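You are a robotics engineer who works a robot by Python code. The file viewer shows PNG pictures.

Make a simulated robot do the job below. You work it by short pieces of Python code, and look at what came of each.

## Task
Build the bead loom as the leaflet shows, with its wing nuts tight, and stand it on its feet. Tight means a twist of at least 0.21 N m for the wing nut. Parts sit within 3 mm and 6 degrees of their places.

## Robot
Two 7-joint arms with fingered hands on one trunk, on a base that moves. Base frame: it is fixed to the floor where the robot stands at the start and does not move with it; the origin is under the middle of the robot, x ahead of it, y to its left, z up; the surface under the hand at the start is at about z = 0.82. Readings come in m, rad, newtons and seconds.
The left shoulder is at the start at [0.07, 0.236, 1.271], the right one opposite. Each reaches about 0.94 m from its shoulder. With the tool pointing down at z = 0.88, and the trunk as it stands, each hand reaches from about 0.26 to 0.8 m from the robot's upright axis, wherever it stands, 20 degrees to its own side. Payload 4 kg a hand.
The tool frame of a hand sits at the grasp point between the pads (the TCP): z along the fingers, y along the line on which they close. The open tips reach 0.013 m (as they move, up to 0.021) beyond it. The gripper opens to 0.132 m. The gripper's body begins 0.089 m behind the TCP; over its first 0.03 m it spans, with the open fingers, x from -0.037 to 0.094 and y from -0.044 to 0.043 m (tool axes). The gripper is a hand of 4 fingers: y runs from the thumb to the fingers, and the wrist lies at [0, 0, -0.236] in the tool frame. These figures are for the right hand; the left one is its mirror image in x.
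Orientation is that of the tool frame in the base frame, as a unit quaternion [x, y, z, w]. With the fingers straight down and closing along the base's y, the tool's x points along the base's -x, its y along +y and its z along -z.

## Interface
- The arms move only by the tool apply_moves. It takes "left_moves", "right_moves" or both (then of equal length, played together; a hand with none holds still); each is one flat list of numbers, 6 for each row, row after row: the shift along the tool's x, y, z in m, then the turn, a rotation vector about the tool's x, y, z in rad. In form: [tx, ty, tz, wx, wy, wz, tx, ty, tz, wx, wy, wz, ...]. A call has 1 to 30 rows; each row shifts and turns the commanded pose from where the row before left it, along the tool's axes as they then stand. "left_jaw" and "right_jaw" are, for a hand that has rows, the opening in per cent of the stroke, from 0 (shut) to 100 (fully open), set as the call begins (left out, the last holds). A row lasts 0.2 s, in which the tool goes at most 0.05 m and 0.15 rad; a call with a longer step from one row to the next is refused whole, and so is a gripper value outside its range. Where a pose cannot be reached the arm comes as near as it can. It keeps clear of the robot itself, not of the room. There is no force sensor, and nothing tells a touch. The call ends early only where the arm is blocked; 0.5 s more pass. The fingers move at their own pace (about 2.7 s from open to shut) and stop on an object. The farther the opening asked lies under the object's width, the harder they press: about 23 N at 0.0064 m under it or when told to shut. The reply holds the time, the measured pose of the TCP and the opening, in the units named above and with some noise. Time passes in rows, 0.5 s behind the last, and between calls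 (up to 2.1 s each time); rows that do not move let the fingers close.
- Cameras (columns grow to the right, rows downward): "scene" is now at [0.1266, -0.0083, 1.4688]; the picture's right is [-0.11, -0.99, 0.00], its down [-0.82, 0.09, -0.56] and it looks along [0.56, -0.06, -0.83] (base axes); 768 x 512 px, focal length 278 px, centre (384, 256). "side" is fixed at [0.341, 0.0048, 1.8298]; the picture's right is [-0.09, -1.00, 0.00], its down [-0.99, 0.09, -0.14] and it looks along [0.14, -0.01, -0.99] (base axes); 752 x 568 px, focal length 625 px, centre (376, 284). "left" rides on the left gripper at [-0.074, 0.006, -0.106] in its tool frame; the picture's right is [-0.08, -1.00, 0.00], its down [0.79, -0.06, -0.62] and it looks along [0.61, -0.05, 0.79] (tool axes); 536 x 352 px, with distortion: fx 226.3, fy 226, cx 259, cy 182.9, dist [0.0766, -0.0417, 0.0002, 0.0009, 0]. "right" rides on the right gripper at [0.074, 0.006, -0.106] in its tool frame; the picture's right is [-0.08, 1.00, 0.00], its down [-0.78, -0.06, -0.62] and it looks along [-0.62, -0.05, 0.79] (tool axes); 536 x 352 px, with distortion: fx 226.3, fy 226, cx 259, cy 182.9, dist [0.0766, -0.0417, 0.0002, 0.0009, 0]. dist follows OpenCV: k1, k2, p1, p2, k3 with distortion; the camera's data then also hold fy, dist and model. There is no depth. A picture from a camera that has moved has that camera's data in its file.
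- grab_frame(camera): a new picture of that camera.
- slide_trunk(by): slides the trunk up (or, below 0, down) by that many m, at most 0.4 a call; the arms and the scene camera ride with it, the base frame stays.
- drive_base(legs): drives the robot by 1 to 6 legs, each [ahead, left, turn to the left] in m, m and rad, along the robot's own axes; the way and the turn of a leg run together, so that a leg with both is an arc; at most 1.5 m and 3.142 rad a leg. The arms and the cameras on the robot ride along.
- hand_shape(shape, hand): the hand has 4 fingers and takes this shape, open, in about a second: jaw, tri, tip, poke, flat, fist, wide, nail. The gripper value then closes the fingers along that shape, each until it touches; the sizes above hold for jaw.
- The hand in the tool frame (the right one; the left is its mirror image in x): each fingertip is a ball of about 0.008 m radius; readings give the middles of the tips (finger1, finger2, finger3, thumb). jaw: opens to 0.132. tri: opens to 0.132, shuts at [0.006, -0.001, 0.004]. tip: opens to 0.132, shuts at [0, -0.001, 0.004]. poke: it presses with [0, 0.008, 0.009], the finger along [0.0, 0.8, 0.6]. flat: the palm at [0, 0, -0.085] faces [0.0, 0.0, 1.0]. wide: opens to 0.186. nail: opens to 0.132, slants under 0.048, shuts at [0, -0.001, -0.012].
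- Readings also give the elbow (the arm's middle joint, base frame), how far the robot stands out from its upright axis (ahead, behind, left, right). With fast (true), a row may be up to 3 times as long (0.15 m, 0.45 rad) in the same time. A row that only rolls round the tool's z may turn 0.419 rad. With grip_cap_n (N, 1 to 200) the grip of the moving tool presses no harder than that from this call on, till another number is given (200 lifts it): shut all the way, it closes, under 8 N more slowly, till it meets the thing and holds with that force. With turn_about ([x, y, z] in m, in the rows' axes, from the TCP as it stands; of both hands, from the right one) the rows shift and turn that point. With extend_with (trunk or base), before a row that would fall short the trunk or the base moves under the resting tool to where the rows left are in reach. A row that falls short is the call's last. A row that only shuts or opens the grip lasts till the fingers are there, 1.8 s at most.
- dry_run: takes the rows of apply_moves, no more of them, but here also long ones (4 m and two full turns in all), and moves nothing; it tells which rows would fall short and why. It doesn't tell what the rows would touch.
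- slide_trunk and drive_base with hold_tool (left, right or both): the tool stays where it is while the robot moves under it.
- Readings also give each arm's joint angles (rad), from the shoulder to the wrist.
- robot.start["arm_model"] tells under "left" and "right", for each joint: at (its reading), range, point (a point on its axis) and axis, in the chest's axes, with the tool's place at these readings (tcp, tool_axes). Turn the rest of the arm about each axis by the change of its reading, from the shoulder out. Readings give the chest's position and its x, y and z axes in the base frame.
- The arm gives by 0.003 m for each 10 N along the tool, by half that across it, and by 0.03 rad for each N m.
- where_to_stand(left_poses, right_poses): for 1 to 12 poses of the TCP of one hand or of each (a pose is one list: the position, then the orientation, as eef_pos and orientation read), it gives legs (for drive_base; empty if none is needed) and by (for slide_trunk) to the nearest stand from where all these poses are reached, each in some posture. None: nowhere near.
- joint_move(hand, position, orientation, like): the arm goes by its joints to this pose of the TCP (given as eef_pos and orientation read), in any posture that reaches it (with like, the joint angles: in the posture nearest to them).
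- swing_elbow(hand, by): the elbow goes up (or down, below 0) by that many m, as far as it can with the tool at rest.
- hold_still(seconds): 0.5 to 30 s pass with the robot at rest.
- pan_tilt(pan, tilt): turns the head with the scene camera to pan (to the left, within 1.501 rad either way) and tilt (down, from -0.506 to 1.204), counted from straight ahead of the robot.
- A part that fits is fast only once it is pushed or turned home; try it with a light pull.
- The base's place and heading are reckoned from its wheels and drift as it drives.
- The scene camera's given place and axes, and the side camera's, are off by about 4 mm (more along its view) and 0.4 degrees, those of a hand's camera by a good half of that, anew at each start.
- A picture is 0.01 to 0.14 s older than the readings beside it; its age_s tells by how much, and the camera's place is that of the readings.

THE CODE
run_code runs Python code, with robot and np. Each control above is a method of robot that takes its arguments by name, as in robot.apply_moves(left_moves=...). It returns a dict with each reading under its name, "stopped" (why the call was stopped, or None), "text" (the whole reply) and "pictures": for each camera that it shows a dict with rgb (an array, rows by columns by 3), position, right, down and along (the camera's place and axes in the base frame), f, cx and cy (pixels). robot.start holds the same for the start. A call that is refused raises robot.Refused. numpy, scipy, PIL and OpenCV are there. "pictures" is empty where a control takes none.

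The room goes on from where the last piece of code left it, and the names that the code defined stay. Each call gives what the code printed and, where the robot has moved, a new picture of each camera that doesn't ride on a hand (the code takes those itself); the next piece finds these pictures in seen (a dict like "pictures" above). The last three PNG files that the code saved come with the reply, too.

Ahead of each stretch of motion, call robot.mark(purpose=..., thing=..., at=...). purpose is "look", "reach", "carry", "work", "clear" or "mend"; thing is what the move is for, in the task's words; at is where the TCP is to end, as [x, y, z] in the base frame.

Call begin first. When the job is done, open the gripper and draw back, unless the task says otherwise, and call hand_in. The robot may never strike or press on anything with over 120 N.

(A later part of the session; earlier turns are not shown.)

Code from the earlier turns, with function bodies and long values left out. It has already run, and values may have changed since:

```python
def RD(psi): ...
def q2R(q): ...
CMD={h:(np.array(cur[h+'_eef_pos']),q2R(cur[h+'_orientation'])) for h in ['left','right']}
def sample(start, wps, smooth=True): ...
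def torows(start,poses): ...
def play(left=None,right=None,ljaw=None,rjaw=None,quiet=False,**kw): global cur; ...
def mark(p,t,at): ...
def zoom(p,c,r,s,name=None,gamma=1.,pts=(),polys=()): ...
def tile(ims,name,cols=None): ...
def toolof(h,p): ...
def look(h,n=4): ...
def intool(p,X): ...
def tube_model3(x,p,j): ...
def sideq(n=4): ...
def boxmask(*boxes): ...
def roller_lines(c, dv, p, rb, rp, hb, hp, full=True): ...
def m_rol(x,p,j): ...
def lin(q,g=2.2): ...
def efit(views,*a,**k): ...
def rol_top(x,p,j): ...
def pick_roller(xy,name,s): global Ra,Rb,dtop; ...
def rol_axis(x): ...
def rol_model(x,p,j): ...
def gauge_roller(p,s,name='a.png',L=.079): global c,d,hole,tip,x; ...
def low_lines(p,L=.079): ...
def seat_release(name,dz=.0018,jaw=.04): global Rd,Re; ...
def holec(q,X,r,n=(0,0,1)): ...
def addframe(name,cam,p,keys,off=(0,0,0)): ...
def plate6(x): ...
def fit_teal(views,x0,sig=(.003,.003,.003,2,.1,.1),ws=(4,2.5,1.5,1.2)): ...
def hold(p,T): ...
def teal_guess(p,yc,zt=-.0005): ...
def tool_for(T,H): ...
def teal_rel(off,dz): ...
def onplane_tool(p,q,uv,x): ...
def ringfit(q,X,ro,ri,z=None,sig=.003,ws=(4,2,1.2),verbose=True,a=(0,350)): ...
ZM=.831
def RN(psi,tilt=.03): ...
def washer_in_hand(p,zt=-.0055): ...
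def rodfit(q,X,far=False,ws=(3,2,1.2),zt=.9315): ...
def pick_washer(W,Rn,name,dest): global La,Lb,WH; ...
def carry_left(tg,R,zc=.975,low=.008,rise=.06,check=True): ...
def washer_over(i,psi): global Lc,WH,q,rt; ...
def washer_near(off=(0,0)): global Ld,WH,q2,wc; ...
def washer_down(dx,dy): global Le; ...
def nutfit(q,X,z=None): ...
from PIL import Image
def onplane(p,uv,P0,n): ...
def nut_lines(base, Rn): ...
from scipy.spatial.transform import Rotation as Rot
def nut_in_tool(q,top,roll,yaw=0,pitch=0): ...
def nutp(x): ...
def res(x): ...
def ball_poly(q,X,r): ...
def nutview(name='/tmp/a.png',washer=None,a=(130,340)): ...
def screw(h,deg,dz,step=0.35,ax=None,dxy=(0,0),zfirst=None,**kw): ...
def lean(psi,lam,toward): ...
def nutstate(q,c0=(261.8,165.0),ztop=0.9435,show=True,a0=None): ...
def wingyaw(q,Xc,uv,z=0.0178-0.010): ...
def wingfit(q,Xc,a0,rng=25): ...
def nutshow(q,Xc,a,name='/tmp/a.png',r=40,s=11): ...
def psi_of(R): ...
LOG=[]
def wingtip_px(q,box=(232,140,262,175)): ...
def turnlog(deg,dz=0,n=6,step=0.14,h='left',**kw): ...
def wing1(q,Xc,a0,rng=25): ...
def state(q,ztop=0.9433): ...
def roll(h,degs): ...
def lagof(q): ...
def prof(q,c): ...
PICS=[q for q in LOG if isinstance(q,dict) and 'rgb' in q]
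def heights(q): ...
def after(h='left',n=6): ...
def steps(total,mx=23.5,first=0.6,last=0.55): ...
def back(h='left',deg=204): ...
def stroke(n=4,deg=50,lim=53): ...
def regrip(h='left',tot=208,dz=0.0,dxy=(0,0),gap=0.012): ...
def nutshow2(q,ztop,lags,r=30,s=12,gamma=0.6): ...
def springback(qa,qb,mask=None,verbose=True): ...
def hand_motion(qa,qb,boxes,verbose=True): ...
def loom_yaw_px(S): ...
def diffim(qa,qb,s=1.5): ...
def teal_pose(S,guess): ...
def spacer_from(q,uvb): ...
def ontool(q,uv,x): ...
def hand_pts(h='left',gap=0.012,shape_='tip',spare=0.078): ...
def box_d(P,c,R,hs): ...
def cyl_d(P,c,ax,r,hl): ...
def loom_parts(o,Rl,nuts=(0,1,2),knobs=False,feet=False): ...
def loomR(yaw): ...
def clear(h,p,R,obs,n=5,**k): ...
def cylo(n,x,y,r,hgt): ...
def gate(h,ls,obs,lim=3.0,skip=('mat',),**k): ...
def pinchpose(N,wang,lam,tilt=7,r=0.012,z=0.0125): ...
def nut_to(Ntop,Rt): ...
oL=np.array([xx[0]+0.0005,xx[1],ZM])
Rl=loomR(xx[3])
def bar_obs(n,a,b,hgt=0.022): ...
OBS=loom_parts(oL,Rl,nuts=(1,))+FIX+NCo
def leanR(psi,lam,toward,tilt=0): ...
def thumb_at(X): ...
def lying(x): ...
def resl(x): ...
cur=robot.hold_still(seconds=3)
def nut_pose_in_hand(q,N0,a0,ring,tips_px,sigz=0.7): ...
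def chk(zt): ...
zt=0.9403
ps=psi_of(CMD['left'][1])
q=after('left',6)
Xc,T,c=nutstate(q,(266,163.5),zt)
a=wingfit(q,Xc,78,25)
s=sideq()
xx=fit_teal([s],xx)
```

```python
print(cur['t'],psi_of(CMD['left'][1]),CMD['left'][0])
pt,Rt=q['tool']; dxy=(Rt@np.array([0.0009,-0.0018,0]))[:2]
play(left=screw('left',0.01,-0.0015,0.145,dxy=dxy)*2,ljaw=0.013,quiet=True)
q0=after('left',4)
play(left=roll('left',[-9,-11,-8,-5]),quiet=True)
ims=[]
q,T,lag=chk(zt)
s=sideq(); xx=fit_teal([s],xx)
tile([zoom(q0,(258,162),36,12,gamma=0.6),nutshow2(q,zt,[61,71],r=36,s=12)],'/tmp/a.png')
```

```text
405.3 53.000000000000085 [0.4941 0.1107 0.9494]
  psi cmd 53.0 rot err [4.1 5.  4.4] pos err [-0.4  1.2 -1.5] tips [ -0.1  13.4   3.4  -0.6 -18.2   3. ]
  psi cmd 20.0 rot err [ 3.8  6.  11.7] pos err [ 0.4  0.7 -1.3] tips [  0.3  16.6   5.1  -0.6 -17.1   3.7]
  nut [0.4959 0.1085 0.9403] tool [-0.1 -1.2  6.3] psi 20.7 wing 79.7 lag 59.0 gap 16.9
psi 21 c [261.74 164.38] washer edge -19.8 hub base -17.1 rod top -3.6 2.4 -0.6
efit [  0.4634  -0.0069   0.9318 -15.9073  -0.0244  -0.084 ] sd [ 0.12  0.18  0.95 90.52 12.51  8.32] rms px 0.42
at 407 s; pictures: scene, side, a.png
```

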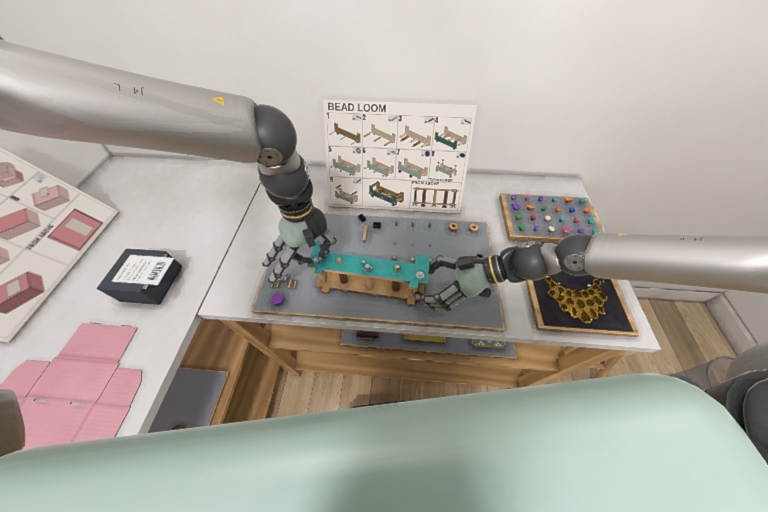

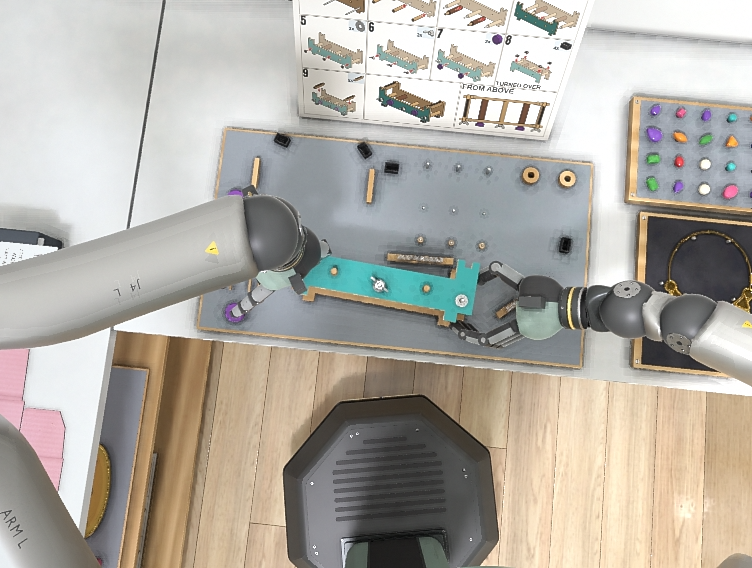

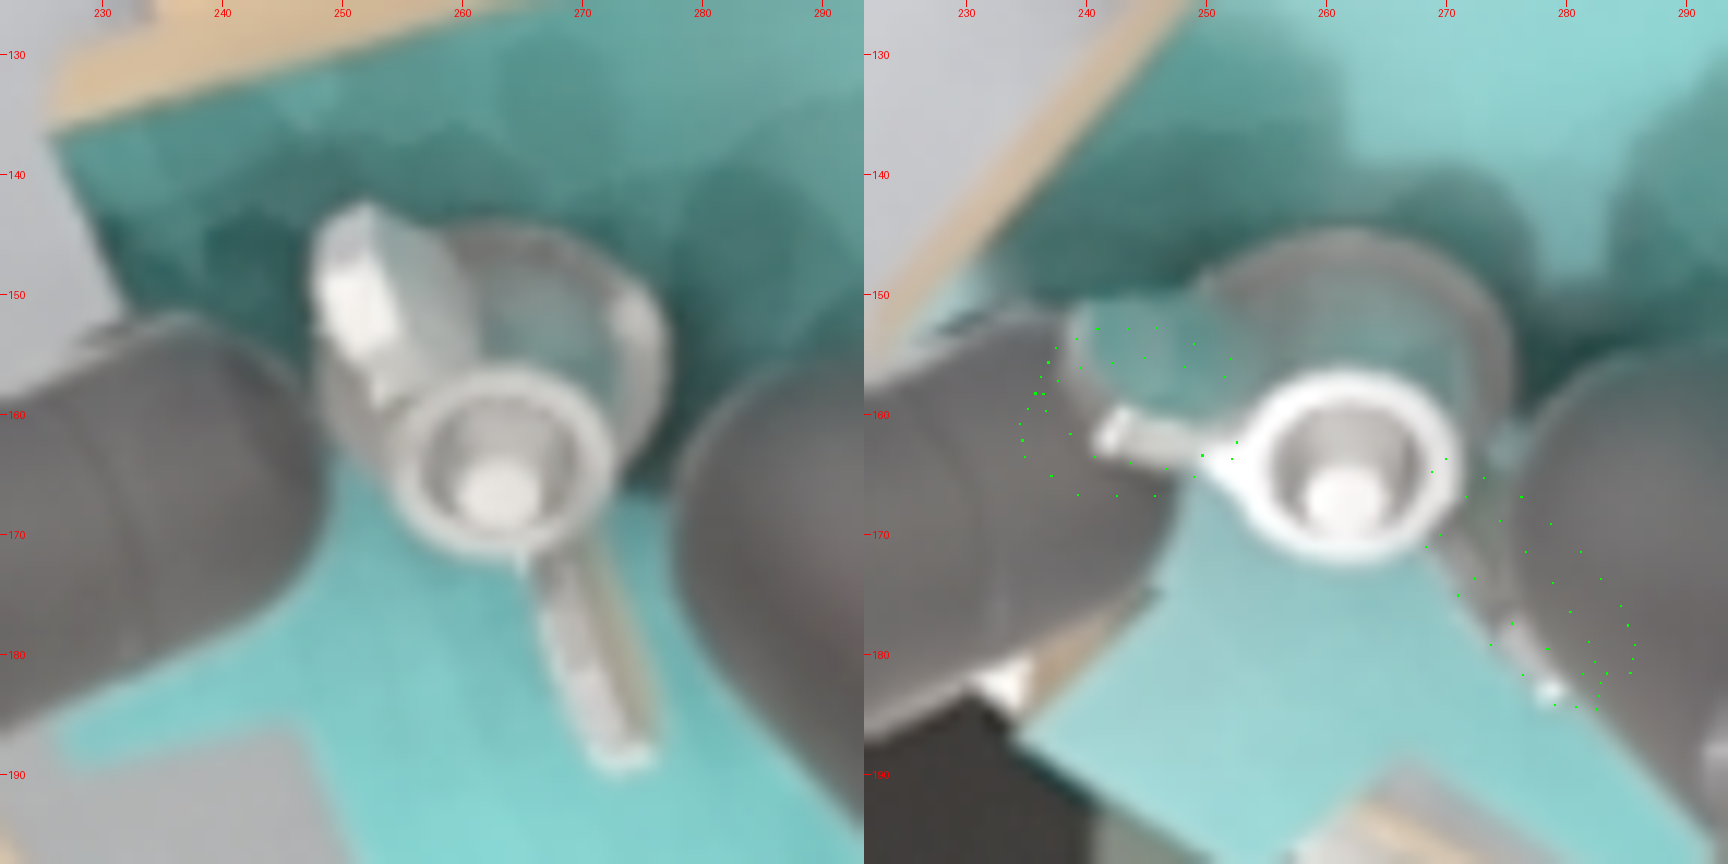

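```python
play(left=roll('left',[-3,-3,-3]),quiet=True)
q,T,lag=chk(zt)
s=sideq(); xx=fit_teal([s],xx)
nutshow2(q,zt,[61,71],r=36,s=12).save('/tmp/a.png')
```

```text
psi cmd 11.0 rot err [-0.   4.2 13.4] pos err [ 0.8  0.9 -1.6] tips [ -1.2  14.    4.8  -0.6 -17.1   3.7]
  nut [0.4961 0.1089 0.9403] tool [-0.1 -1.   6. ] psi 11.8 wing 70.3 lag 58.5 gap 14.3
psi 12 c [261.38 164.56] washer edge -19.9 hub base -17.4 rod top -3.6 2.2 -0.7
efit [  0.4635  -0.0076   0.9302 -15.4857   0.0375  -0.0309] sd [ 0.12  0.19  0.79 83.95 16.37  9.96] rms px 0.40
at 409 s; pictures: scene, side, a.png
```

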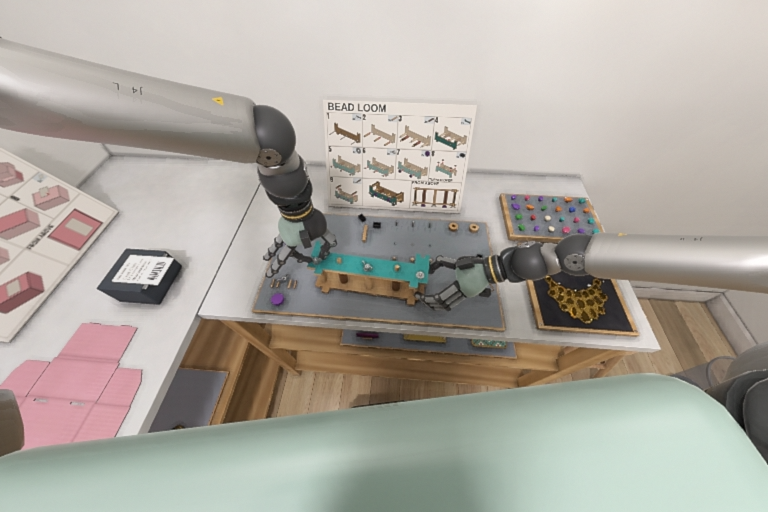

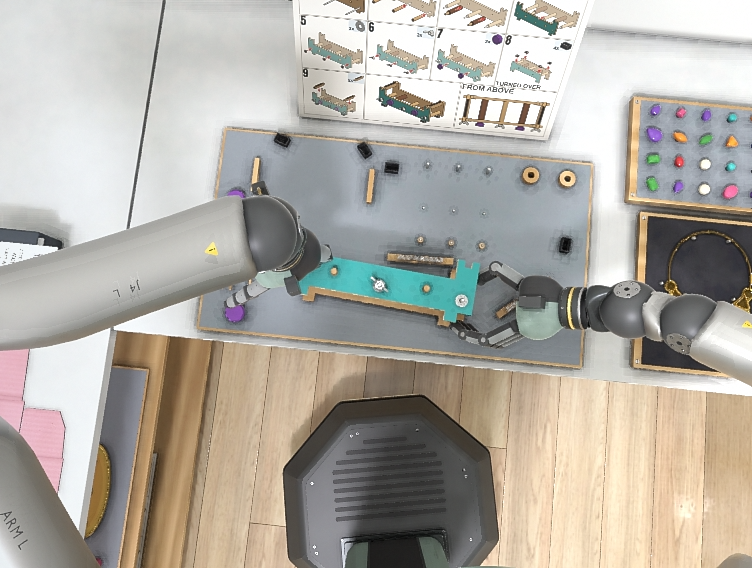

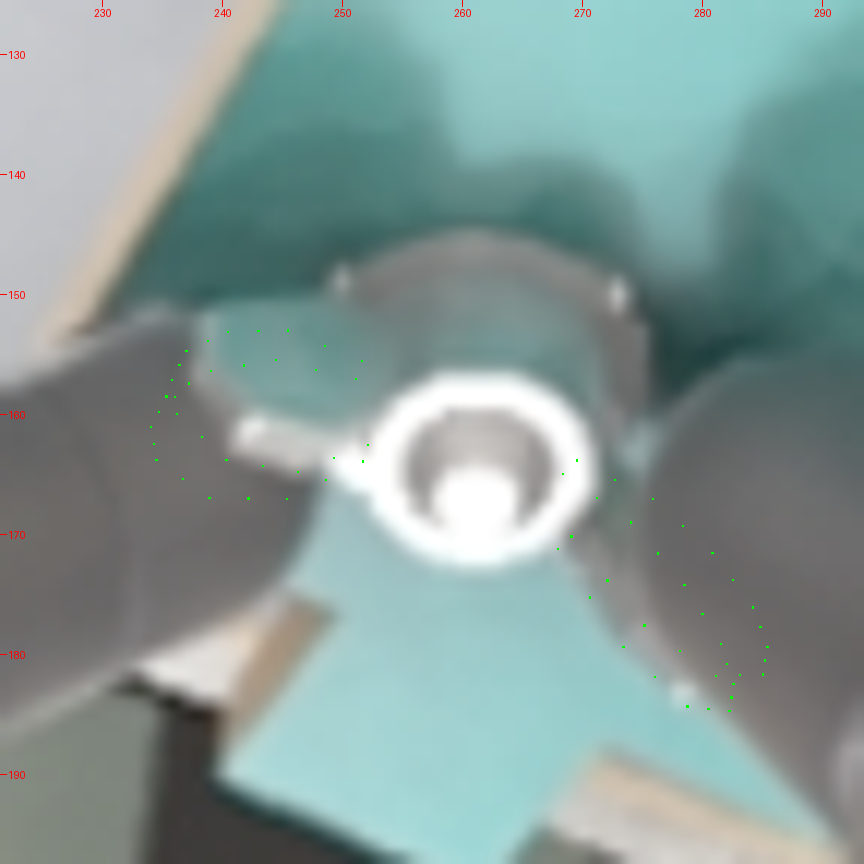

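```python
play(left=roll('left',[-5,-7,-7,-5]),quiet=True)
q,T,lag=chk(zt)
s=sideq(); xx=fit_teal([s],xx)
nutshow2(q,zt,[61,71],r=36,s=12).save('/tmp/a.png')
```

```text
psi cmd -13.0 rot err [2.6 1.6 8.3] pos err [ 0.1  0.8 -1.2] tips [  0.2  13.1   4.2  -0.2 -14.5   3.1]
  nut [0.4945 0.1079 0.9403] tool [ 0.1 -1.9  6.4] psi -12.5 wing 9.5 lag 22.0 gap 10.8
psi -13 c [262.86 164.63] washer edge -19.8 hub base -17.3 rod top -3.7 1.3 -1.2
efit [  0.4581  -0.0045   0.9679 -17.2375  -0.1729  -0.2721] sd [  0.26   0.18   1.73 109.7    7.79   6.32] rms px 0.54
at 410 s; pictures: scene, side, a.png
```

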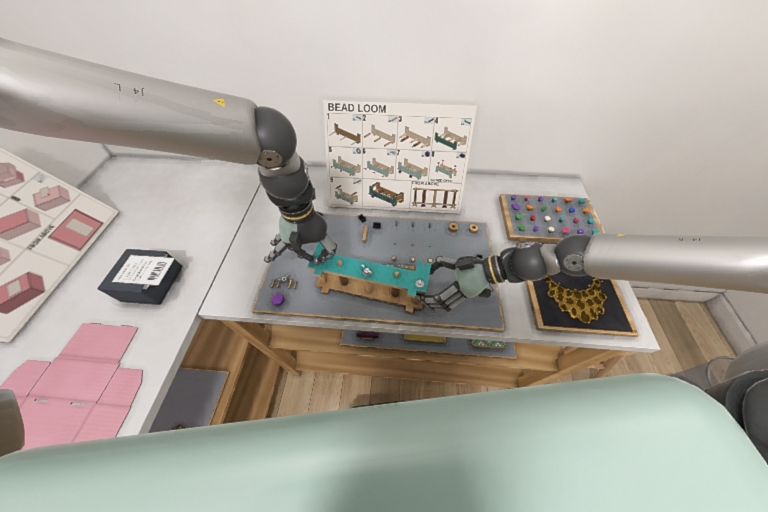

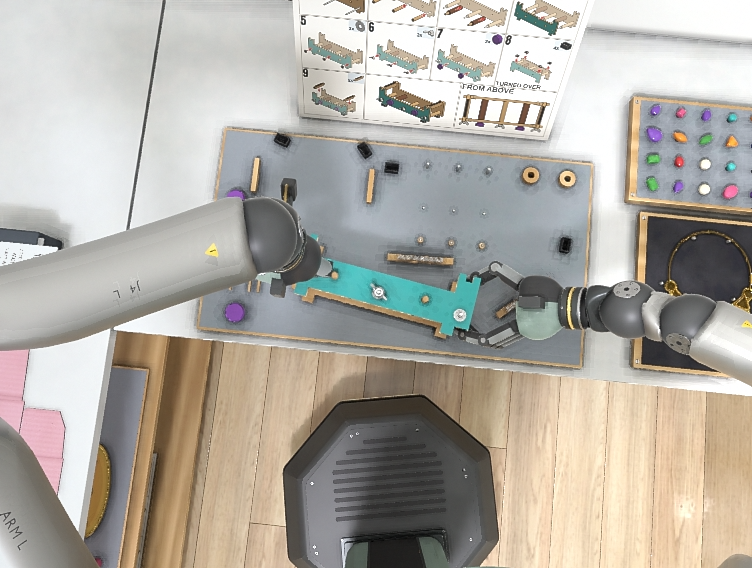

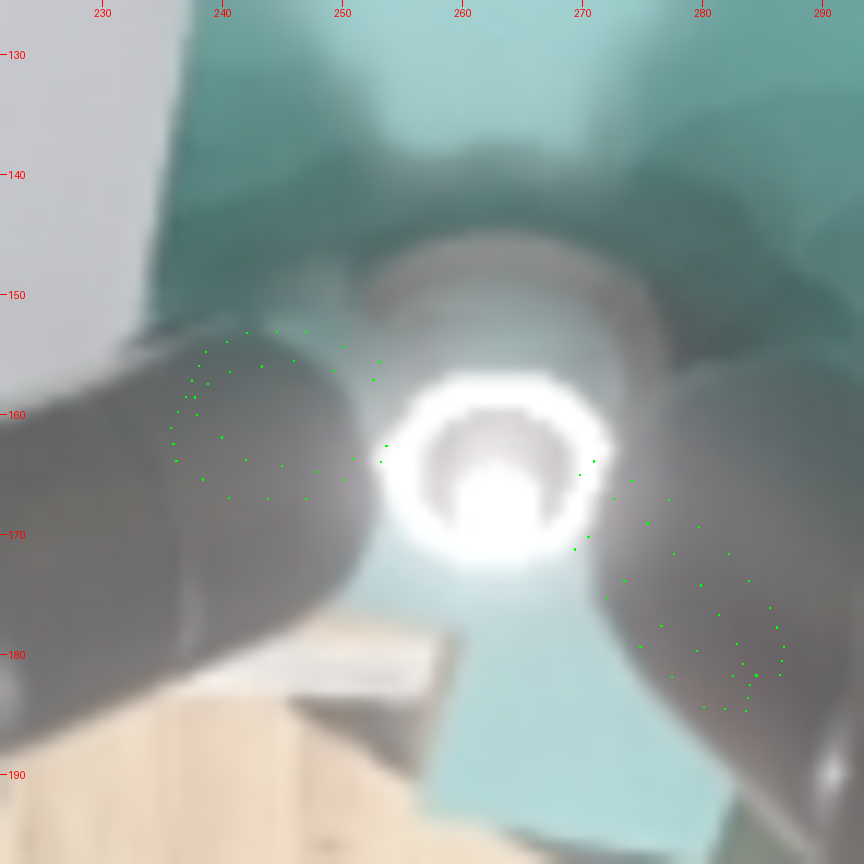

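```python
print(cur['right_fingertips'],cur['right_eef_pos'],CMD['right'][0])
play(left=[CMD['left']]*3,ljaw=0.044,quiet=True)
q=after('left',6); Xc,T,c=nutstate(q,(262.8,164.6),zt); a=wingfit(q,Xc,62,30); print('wing',a)
s=sideq(); xx=fit_teal([s],np.array([0.4535,-0.0055,0.9302,-20.3,0,0])); 
tile([nutshow(q,Xc,a,None,s=10),zoom(s,(440,300),60,7,gamma=0.8)],'/tmp/a.png')
```

```text
[[0.0234, 0.0337, 0.0046], [-0.0003, 0.0323, 0.0045], [-0.0229, 0.0337, 0.0047], [0.0006, -0.035, 0.003]] [0.4277, -0.1396, 0.8832] [ 0.4273 -0.1402  0.882 ]
  psi cmd -13.0 rot err [2.8 4.2 7.9] pos err [-0.4  0.8 -1.5] tips [  0.1  29.7   4.8   0.  -32.2   3.8]
ring px [263.1  164.22] r 9.82 world [0.4945 0.1078 0.9403] tool mm [-0.36 -1.94  6.06] | hand rot err mrad [2.8 4.2 7.9] pos err [-0.4  0.8 -1.5] tips [  0.1  29.7   4.8   0.  -32.2   3.8]
wing 54.0
efit [  0.453   -0.0051   0.9316 -20.4663  -0.0135  -0.0678] sd [ 0.1   0.16  0.86 83.67 13.14  8.72] rms px 0.43
at 411 s; pictures: scene, side, a.png
```

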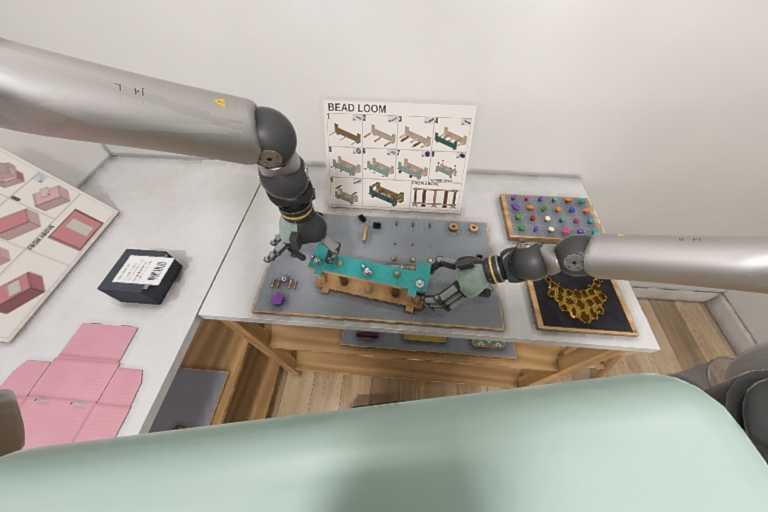

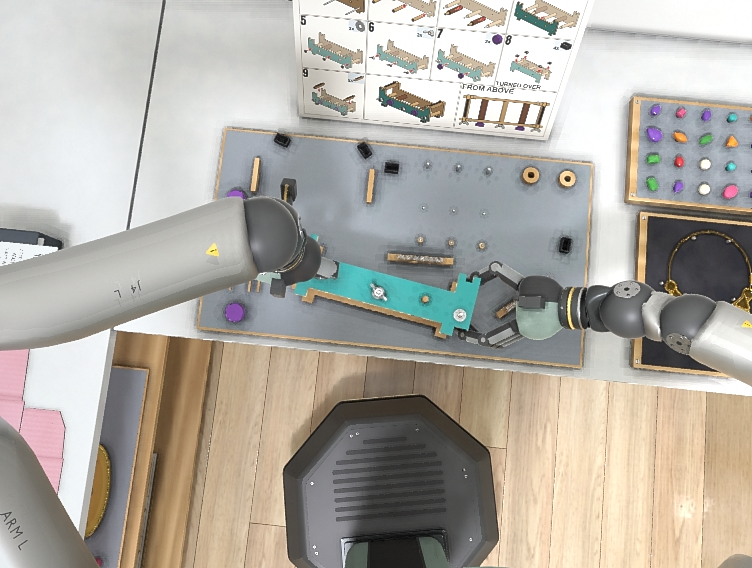

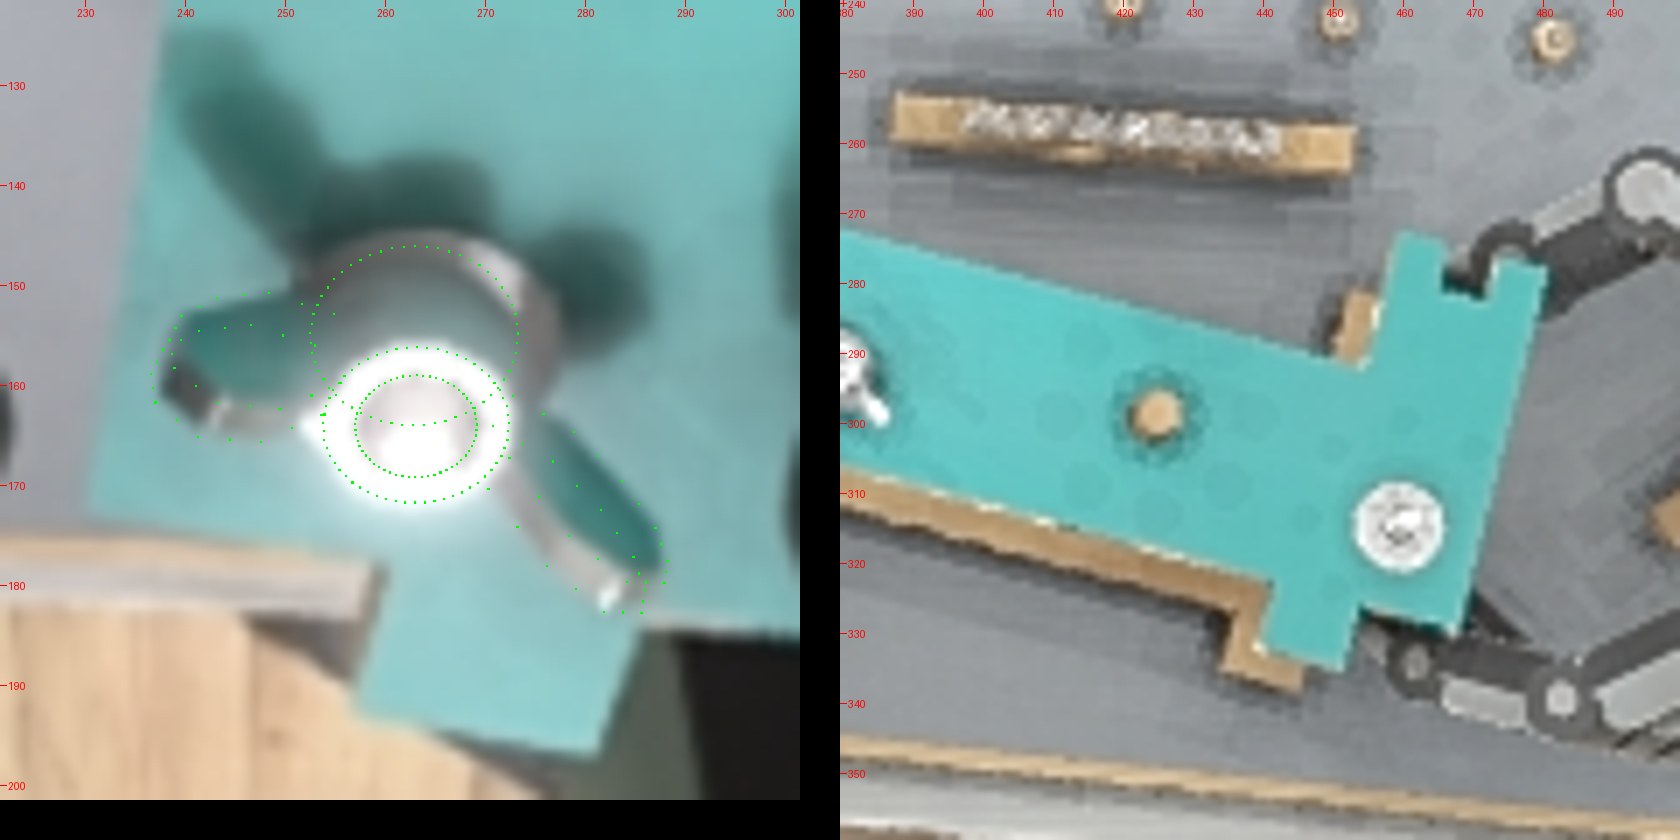

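```python
print(len(PICS),len(LOG))
for i,p in enumerate(PICS):
    pt,Rt=p['tool']; Rc=p['cmd'][1]; ye=Rot.from_matrix(Rt@Rc.T).as_rotvec()*1e3
    print(i,round(psi_of(Rc)),(pt*1e3).round().astype(int),'yaw err',round(ye[2],1),'gap',round((p['tips'][1][1]-p['tips'][3][1])*1e3-16.8,1))
qr=look('right',3); Image.fromarray(qr['rgb']).resize((1072,704)).save('/tmp/a.png')
```

```text
72 126
0 10 [439 -37 951] yaw err -1.4 gap 11.9
1 -25 [439 -37 951] yaw err 1.7 gap 11.9
2 -58 [438 -38 951] yaw err -0.9 gap 12.8
3 -91 [439 -37 951] yaw err -0.8 gap 12.8
4 -246 [439 -38 952] yaw err 0.9 gap 42.0
5 56 [438 -37 952] yaw err -5.1 gap 2.9
6 11 [439 -38 951] yaw err -3.9 gap 11.3
7 -34 [439 -37 951] yaw err -2.6 gap 11.3
8 -79 [438 -37 951] yaw err -1.1 gap 12.3
9 -235 [438 -37 951] yaw err 0.2 gap 42.2
10 56 [439 -37 952] yaw err -3.7 gap 0.6
11 10 [438 -37 951] yaw err -2.6 gap 17.5
12 -20 [439 -37 951] yaw err -0.5 gap 14.3
13 -53 [438 -37 951] yaw err -3.4 gap 13.7
14 -86 [438 -37 951] yaw err 1.2 gap 13.3
15 -246 [438 -37 951] yaw err 3.9 gap 7.4
16 64 [439 -37 950] yaw err -2.8 gap 12.6
17 14 [439 -37 950] yaw err 2.9 gap 12.3
18 -36 [439 -37 950] yaw err 1.2 gap 12.0
19 -86 [439 -37 950] yaw err -0.0 gap 12.8
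20 64 [439 -37 950] yaw err -2.6 gap 13.9
21 14 [439 -37 950] yaw err -0.3 gap 11.1
22 -36 [439 -37 950] yaw err -4.2 gap 12.8
23 -86 [439 -37 950] yaw err -4.2 gap 11.7
24 54 [440 -37 949] yaw err 0.1 gap 15.4
25 19 [440 -37 949] yaw err -0.5 gap 13.5
26 -16 [439 -38 950] yaw err 1.5 gap 12.1
27 -51 [439 -37 950] yaw err 0.5 gap 12.3
28 -86 [440 -37 949] yaw err 0.6 gap 12.4
29 62 [439 -38 949] yaw err 0.3 gap 13.1
30 25 [439 -37 949] yaw err 0.6 gap 14.2
31 -12 [439 -37 949] yaw err -4.3 gap 12.9
32 -49 [439 -37 948] yaw err -1.9 gap 13.7
33 -86 [440 -37 949] yaw err 0.6 gap 13.6
34 62 [439 -37 949] yaw err -1.1 gap 15.3
35 25 [440 -37 949] yaw err 1.5 gap 13.0
36 -12 [439 -38 948] yaw err 1.8 gap 8.1
37 -49 [439 -38 949] yaw err 0.7 gap 11.0
38 -86 [440 -37 949] yaw err 1.3 gap 6.7
39 -241 [440 -37 949] yaw err 3.6 gap 18.0
40 64 [440 -38 949] yaw err -5.0 gap 11.5
41 34 [440 -38 949] yaw err 0.3 gap 9.3
42 4 [440 -38 949] yaw err 2.9 gap 12.4
43 -26 [440 -38 947] yaw err 2.4 gap 13.7
44 -26 [439 -37 947] yaw err 2.2 gap 46.4
45 16 [441 -36 948] yaw err 0.3 gap 1.7
46 -12 [441 -37 948] yaw err 2.9 gap 16.1
47 -20 [441 -36 947] yaw err -0.0 gap 12.9
48 -4 [441 -36 941] yaw err -0.6 gap 45.5
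49 -4 [447 -59 965] yaw err -3.4 gap 45.5
50 -4 [447 -59 956] yaw err -0.5 gap 43.2
51 -9 [483 113 962] yaw err 5.4 gap -1.0
52 -9 [482 113 957] yaw err 2.8 gap -1.0
53 -9 [482 113 950] yaw err 3.8 gap -1.0
54 -61 [489 121 950] yaw err 6.1 gap -0.6
55 76 [495 112 950] yaw err 6.7 gap 44.9
56 -80 [494 111 951] yaw err 3.1 gap 14.4
57 -77 [494 112 951] yaw err 0.6 gap 13.5
58 -77 [494 112 950] yaw err 4.6 gap 13.2
59 -77 [494 111 950] yaw err 3.0 gap 14.7
60 -77 [494 111 950] yaw err 4.5 gap 15.2
61 -77 [494 112 949] yaw err 7.3 gap 14.9
62 -77 [494 112 949] yaw err 6.6 gap 15.0
63 -77 [494 111 948] yaw err 3.9 gap 14.1
64 50 [494 112 948] yaw err 10.9 gap 19.4
65 37 [495 112 949] yaw err 13.0 gap 0.6
66 53 [494 112 948] yaw err 6.7 gap 36.8
67 53 [495 110 946] yaw err 4.4 gap 14.8
68 20 [495 110 947] yaw err 11.7 gap 16.9
69 11 [496 110 946] yaw err 13.4 gap 14.3
70 -13 [495 110 947] yaw err 8.3 gap 10.8
71 -13 [495 110 946] yaw err 7.9 gap 45.1
at 411 s; pictures: a.png
```

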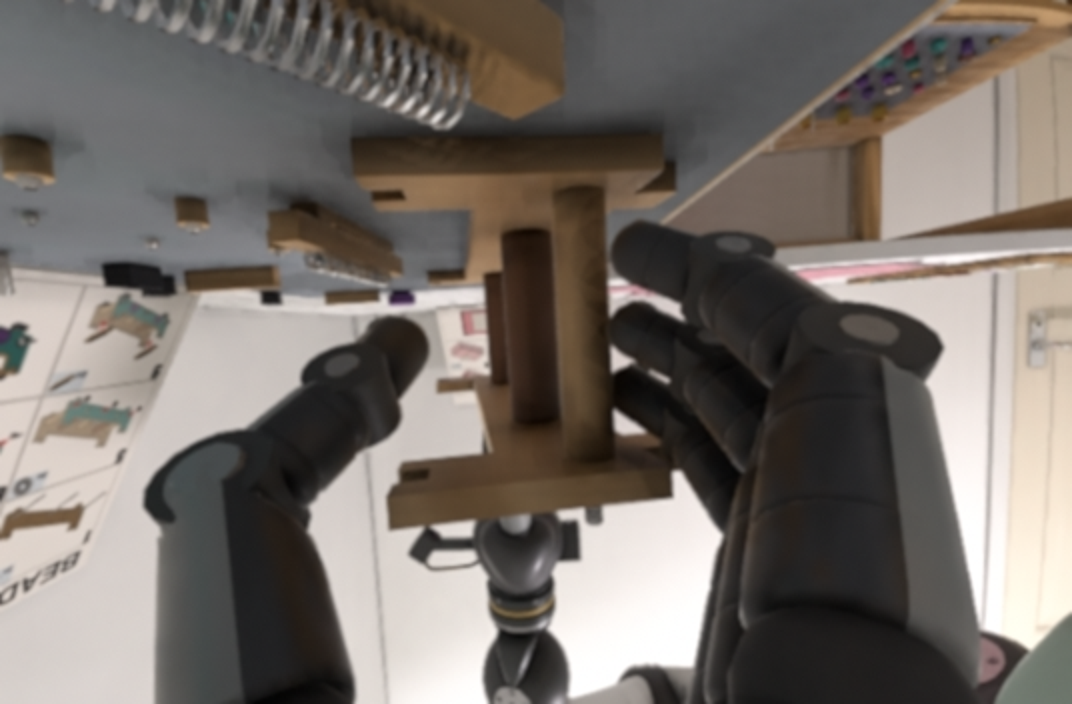

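```python
import time
t0=time.time(); Y=[];J=[];Yc=[]
for i in range(20):
    r=robot.grab_frame(camera='left')
    if i==0: print([k for k in r.keys()], r['text'][:600])
    if 'left_orientation' in r:
        Y.append(Rot.from_matrix(q2R(r['left_orientation'])@CMD['left'][1].T).as_rotvec()*1e3); J.append(r.get('left_joint angles'))
    t,R=toolof('left',r['pictures']['left']); Yc.append(Rot.from_matrix(R@CMD['left'][1].T).as_rotvec()*1e3)
print(time.time()-t0)
print(np.array(Yc).round(1)[:8], np.mean(Yc,0),np.std(Yc,0))
if Y: print(np.array(Y).round(1)[:8],np.mean(Y,0),np.std(Y,0)); print(J[:5])
for r,c in LOG[-12:]:
    print(r['t'],round(psi_of(c['left'][1]),1),r['left_joint angles'],(Rot.from_matrix(q2R(r['left_orientation'])@c['left'][1].T).as_rotvec()*1e3).round(1),r['left_opening'])
```

```text
['stopped', 'text', 'taken', 'pictures'] taken
5.034385919570923
[[3.  4.4 8.7]
 [3.  4.4 8.7]
 [3.  4.4 8.7]
 [3.  4.4 8.7]
 [3.  4.4 8.7]
 [3.  4.4 8.7]
 [3.  4.4 8.7]
 [3.  4.4 8.7]] [2.9784 4.4253 8.7304] [0. 0. 0.]
394.1 -236.0 [1.857, 0.45, -1.977, 1.868, -1.234, 0.164, 0.422] [2.7 0.8 8.1] 0.0172
396.6 -77.0 [2.098, 0.309, -2.321, 1.908, -0.885, 0.298, -2.972] [8.1 3.8 4.1] 0.0135
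398.9 -260.0 [1.847, 0.454, -1.967, 1.862, -1.241, 0.161, -0.002] [1.3 1.5 9.6] 0.0429
399.9 -236.0 [1.866, 0.445, -1.988, 1.864, -1.225, 0.176, 0.422] [3.8 7.1 5.4] 0.0177
401.3 50.0 [1.967, 0.398, -2.131, 1.883, -1.091, 0.23, -0.82] [ 8.2  6.  11.7] 0.0143
402.8 37.0 [1.984, 0.393, -2.15, 1.883, -1.07, 0.241, -1.044] [ 4.4  5.7 14.2] 0.0089
405.3 53.0 [1.953, 0.405, -2.114, 1.878, -1.107, 0.222, -0.78] [2.7 3.6 6.7] 0.0355
406.2 53.0 [1.95, 0.4, -2.112, 1.874, -1.105, 0.222, -0.78] [3.6 6.3 3.9] 0.0173
407.5 20.0 [2.005, 0.372, -2.185, 1.883, -1.033, 0.255, -1.326] [ 2.9  6.6 12.6] 0.0137
408.6 11.0 [2.016, 0.368, -2.199, 1.887, -1.014, 0.258, -1.477] [-0.2  2.  14.1] 0.0137
409.9 -13.0 [2.016, 0.367, -2.204, 1.892, -1.007, 0.251, -1.895] [ 2.  -0.2  6.3] 0.0124
411.3 -13.0 [2.016, 0.363, -2.206, 1.89, -1.009, 0.257, -1.895] [2.4 3.7 6.3] 0.0447
at 411 s; pictures: none, as the robot has not moved
```

```python
play(left=roll('left',[8,12]),ljaw=0.044,quiet=True)
play(left=roll('left',[8,6])+[None][:0],ljaw=0.013,quiet=True)
def wg(h='left'):
    return round(float((Rot.from_matrix(q2R(cur[h+'_orientation'])@CMD[h][1].T).as_rotvec()*1e3)[2]),1)
play(left=roll('left',[-5,-6,-4]),quiet=True)
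ims=[]; q,T,lag=chk(zt); print('gauge',wg(),cur['left_opening']); A=nutshow2(q,zt,[51,61],r=36,s=10)
play(left=roll('left',[-5,-7,-7,-4]),quiet=True)
q,T,lag=chk(zt); print('gauge',wg(),cur['left_opening']); B_=nutshow2(q,zt,[61,71],r=36,s=10)
s=sideq(); xx=fit_teal([s],xx)
tile([A,B_],'/tmp/a.png')
```

```text
psi cmd 6.0 rot err [ 0.   0.6 11. ] pos err [ 0.3 -0.1 -1.4] tips [  0.2  14.7   4.7  -0.1 -15.9   3.9]
  nut [0.4947 0.1072 0.9403] tool [ 0.7 -1.5  6.2] psi 6.6 wing 53.1 lag 46.5 gap 13.8
psi 7 c [262.21 165.59] washer edge -19.3 hub base -17.2 rod top -3.1 1.5 -0.8
gauge 9.2 0.0123
  psi cmd -17.0 rot err [4.2 1.6 7.1] pos err [ 0.1  0.1 -1.2] tips [  0.2  14.7   4.7  -0.1 -17.    3.8]
  nut [0.494  0.1072 0.9403] tool [ 0.5 -2.   6.4] psi -16.6 wing 5.4 lag 22.0 gap 14.9
psi -17 c [263.13 165.19] washer edge -19.7 hub base -17.1 rod top -1.6 0.6 -0.5
gauge 7.6 0.014
efit [  0.4531  -0.0052   0.9318 -20.4961  -0.0099  -0.064 ] sd [ 0.1   0.15  0.76 75.03 11.65  7.9 ] rms px 0.38
at 416 s; pictures: scene, side, a.png
```

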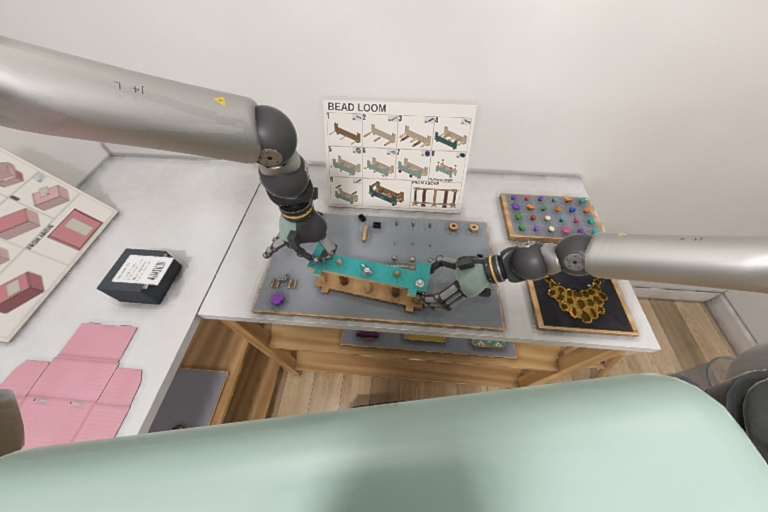

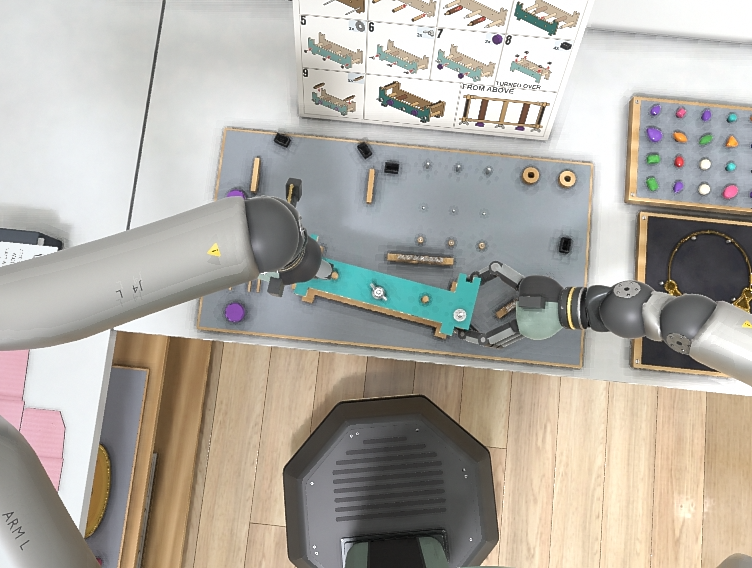

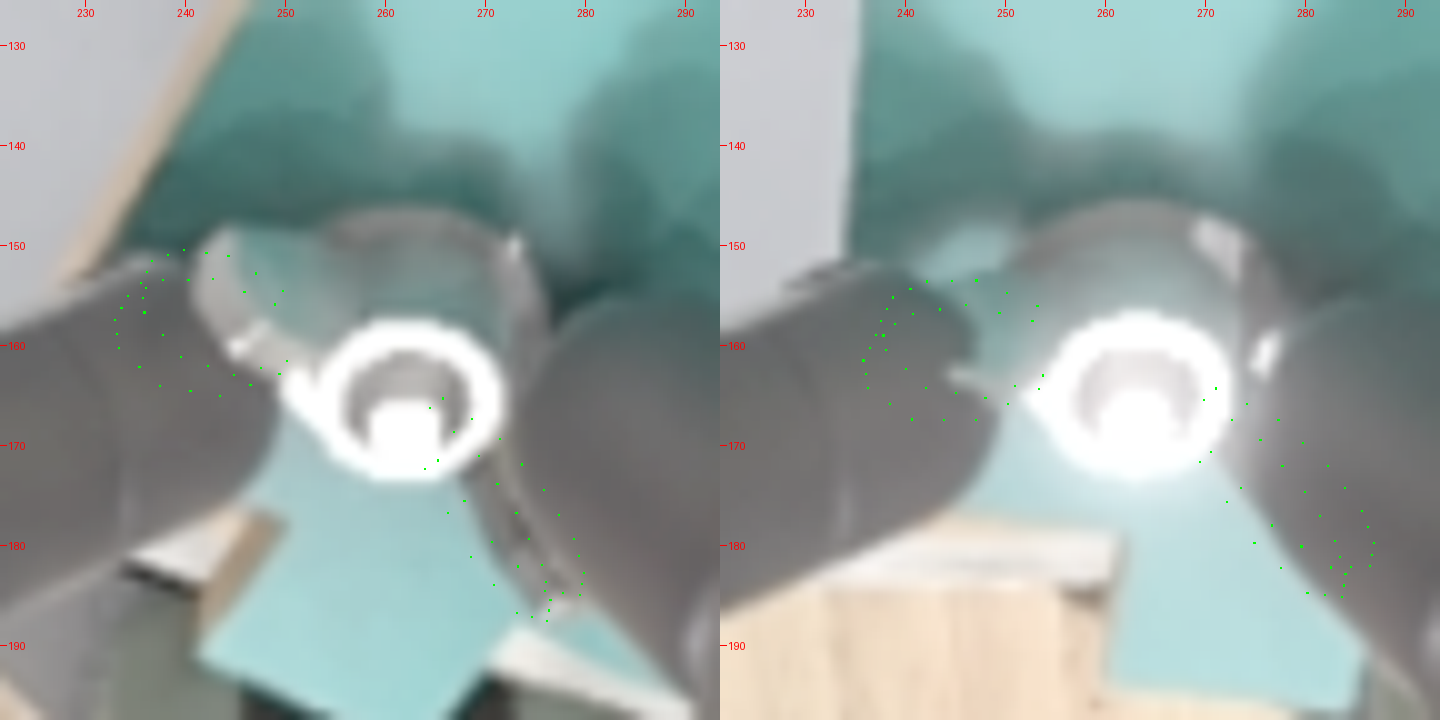

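```python
def setloom(x):
    global oL,Rl,OBS
    oL=np.array([x[0],x[1],ZM]); Rl=loomR(x[3])
setloom(xx)
others=[o for o in OBS if o[0] in('mat','knob','knob2','bar1','bar2','nutC')]
obs=loom_parts(oL,Rl,nuts=(0,1))+others
pR,RR=CMD['right']
print(clear('right',pR,RR,obs,6,gap=0.05,shape_='jaw'))
d=np.array([np.cos(np.radians(252)),np.sin(np.radians(252)),0])
wR=[(pR+d*0.036+[-0.003,0,0.002],RR,0.018),(pR+d*0.07+[0,0,0.03],RR,0.04),(np.array([0.40,-0.29,0.99]),RR,0.045)]
lsR=sample(CMD['right'],wR)
for p,R in lsR: print(p,clear('right',p,R,obs,2,gap=0.05,shape_='jaw'))
print(robot.dry_run(right_moves=torows(CMD['right'],lsR))['text'])
```

```text
[(np.float64(-3.0), 'spacer2', [-23.0, 33.0, 5.0]), (np.float64(2.7), 'teal', [-23.0, 46.0, -16.0]), (np.float64(13.5), 'wood', [23.0, 33.0, 5.0]), (np.float64(14.0), 'teal tab', [-23.0, 37.0, -2.0]), (np.float64(17.6), 'teal post', [-0.0, -47.0, -28.0]), (np.float64(21.1), 'mat', [23.0, 33.0, 5.0])]
[ 0.4226 -0.1516  0.8827] [(np.float64(4.4), 'spacer2', [-23.0, 33.0, 5.0]), (np.float64(8.4), 'teal', [-23.0, 42.0, -9.0])]
[ 0.4179 -0.163   0.8834] [(np.float64(14.9), 'teal', [-23.0, 35.0, 1.0]), (np.float64(15.1), 'spacer2', [-23.0, 33.0, 5.0])]
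[ 0.4133 -0.1754  0.8867] [(np.float64(21.1), 'teal', [-23.0, 33.0, 5.0]), (np.float64(25.8), 'mat', [23.0, 33.0, 5.0])]
[ 0.4094 -0.1906  0.898 ] [(np.float64(31.4), 'teal', [-23.0, 33.0, 5.0]), (np.float64(32.0), 'bar2', [23.0, 33.0, 5.0])]
[ 0.406  -0.2091  0.9144] [(np.float64(47.2), 'bar2', [23.0, 33.0, 5.0]), (np.float64(49.3), 'teal', [-23.0, 33.0, 5.0])]
[ 0.4038 -0.2345  0.938 ] [(np.float64(73.9), 'bar2', [23.0, 33.0, 5.0]), (np.float64(74.5), 'teal post', [-0.0, -35.0, 4.0])]
[ 0.4019 -0.2623  0.964 ] [(np.float64(100.4), 'bar2', [-0.0, -35.0, 4.0]), (np.float64(103.1), 'mat', [23.0, 33.0, 5.0])]
[ 0.4004 -0.2845  0.9848] [(np.float64(122.3), 'bar2', [-0.0, -35.0, 4.0]), (np.float64(123.9), 'mat', [23.0, 33.0, 5.0])]
[ 0.4  -0.29  0.99] [(np.float64(127.8), 'bar2', [-0.0, -35.0, 4.0]), (np.float64(129.1), 'mat', [23.0, 33.0, 5.0])]
every row is in reach
right fingertips at the last pose, as now bent (base frame): [[0.366, -0.291, 0.969], [0.368, -0.278, 0.989], [0.371, -0.265, 1.007], [0.435, -0.292, 0.99]]
at 416 s; pictures: scene, side
```

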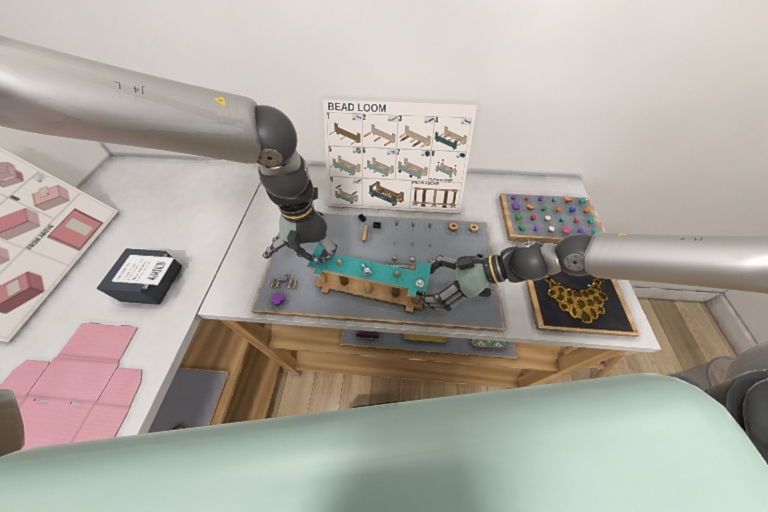

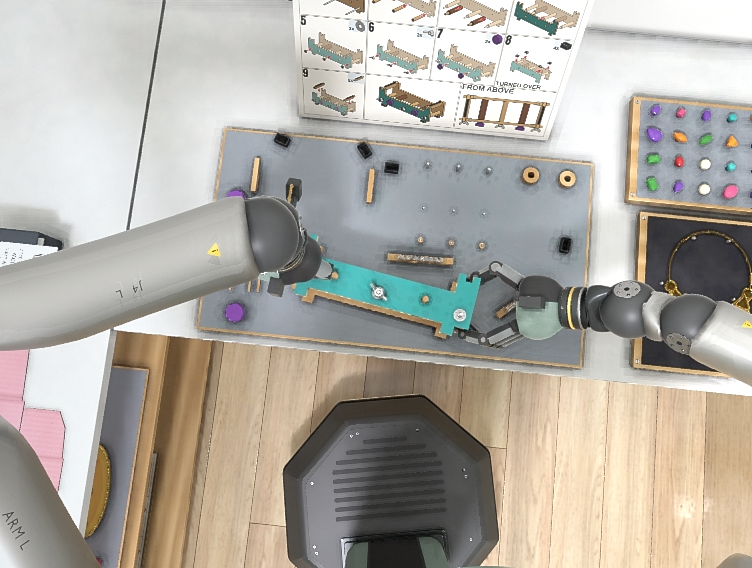

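```python
mark('clear','right hand away from the loom',lsR[-1][0])
p0,R0=CMD['left']
lsL=[(p0,RD(-9)),(p0,RD(-1)),(p0+[0,0,0.0008],RD(6)),(p0+[0,0,0.0026],RD(9))]
play(left=lsL,right=[CMD['right']]*2+lsR,quiet=True)
ims=[]; q,T,lag=chk(zt); s=sideq(); xx=fit_teal([s],xx); zb=q['tool'][0][2]-CMD['left'][0][2]
nutshow2(q,zt,[44,54],r=36,s=10).save('/tmp/a.png')
```

```text
psi cmd 9.0 rot err [1.7 3.  4.6] pos err [ 0.6 -0.2 -0.8] tips [  0.2  14.7   4.7  -0.2 -15.9   4.1]
  nut [0.4943 0.1068 0.9403] tool [ 1.6 -1.7  9.4] psi 9.3 wing 51.8 lag 42.5 gap 13.8
psi 9 c [262.38 163.84] washer edge -19.3 hub base -17.2 rod top -1.6 2.0 0.2
efit [  0.4533  -0.0053   0.9289 -20.6802   0.0099  -0.0996] sd [ 0.12  0.15  1.   79.19 13.96  7.66] rms px 0.42
at 418 s; pictures: scene, side, a.png
```

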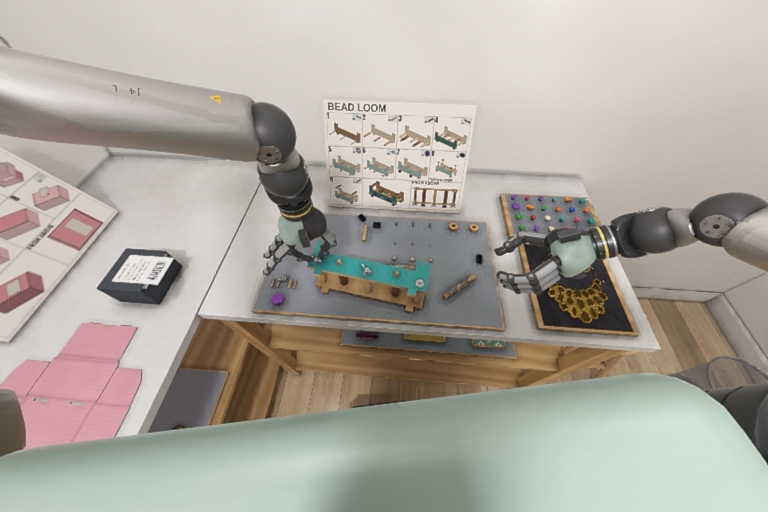

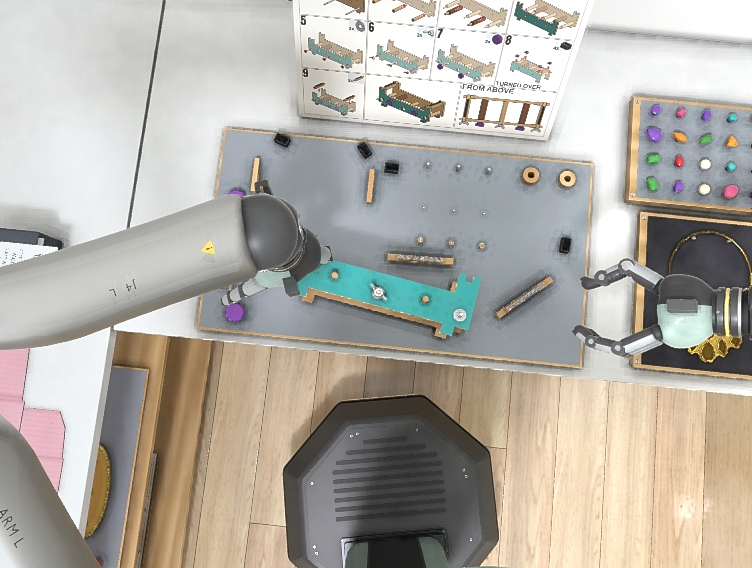

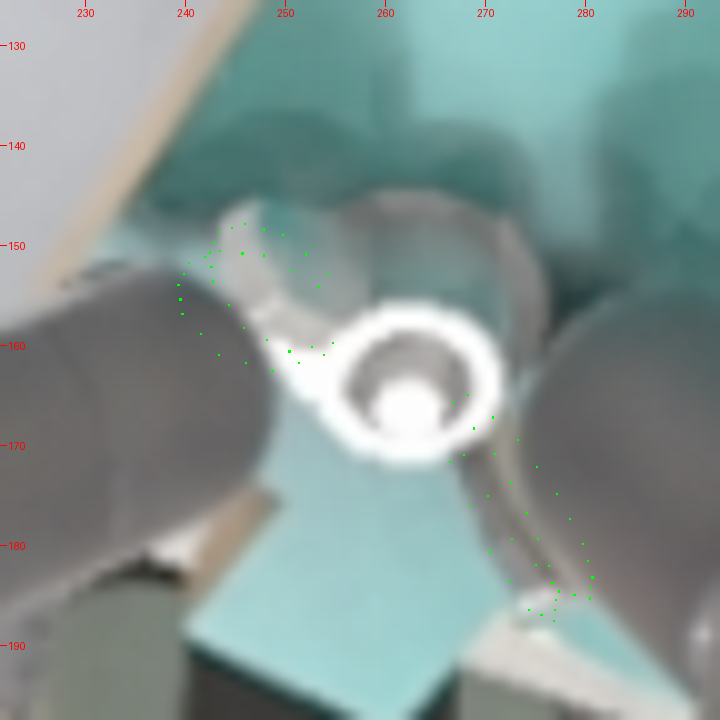

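```python
mark('work','wing nut on the left rod: tighten',CMD['left'][0])
p0,R0=CMD['left']; p1=p0+q['tool'][1]@np.array([0.0012,-0.0002,0])
ls=[(p1,RD(3)),(p1,RD(-3)),(p1+[0,0,-0.0012],RD(-6.5)),(p1+[0,0,-0.003],RD(-10)),(p1+[0,0,-0.0042],RD(-14)),(p1+[0,0,-0.005],RD(-18))]
play(left=ls,quiet=True)
q,T,lag=chk(zt); print('gauge',wg(),cur['left_opening'],'press N',(q['tool'][0][2]-CMD['left'][0][2]+0.0013)/0.0003); s=sideq(); xx=fit_teal([s],xx)
nutshow2(q,zt,[61,71],r=36,s=12).save('/tmp/a.png')
```

```text
psi cmd -18.0 rot err [-0.5  0.5 11.7] pos err [ 0.3 -0.   0.6] tips [  0.2  16.1   6.3   0.4 -16.5   4.9]
  nut [0.4946 0.1077 0.9403] tool [-0.6 -0.7  5.8] psi -17.3 wing 43.2 lag 60.5 gap 15.8
psi -17 c [261.05 163.96] washer edge -19.5 hub base -16.8 rod top -3.2 1.8 -0.7
gauge 11.1 0.0132 press N 6.397131756827246
efit [  0.4521  -0.0048   0.9329 -21.0344  -0.0299  -0.0879] sd [ 0.11  0.15  0.9  77.66 11.88  7.32] rms px 0.38
at 420 s; pictures: scene, side, a.png
```

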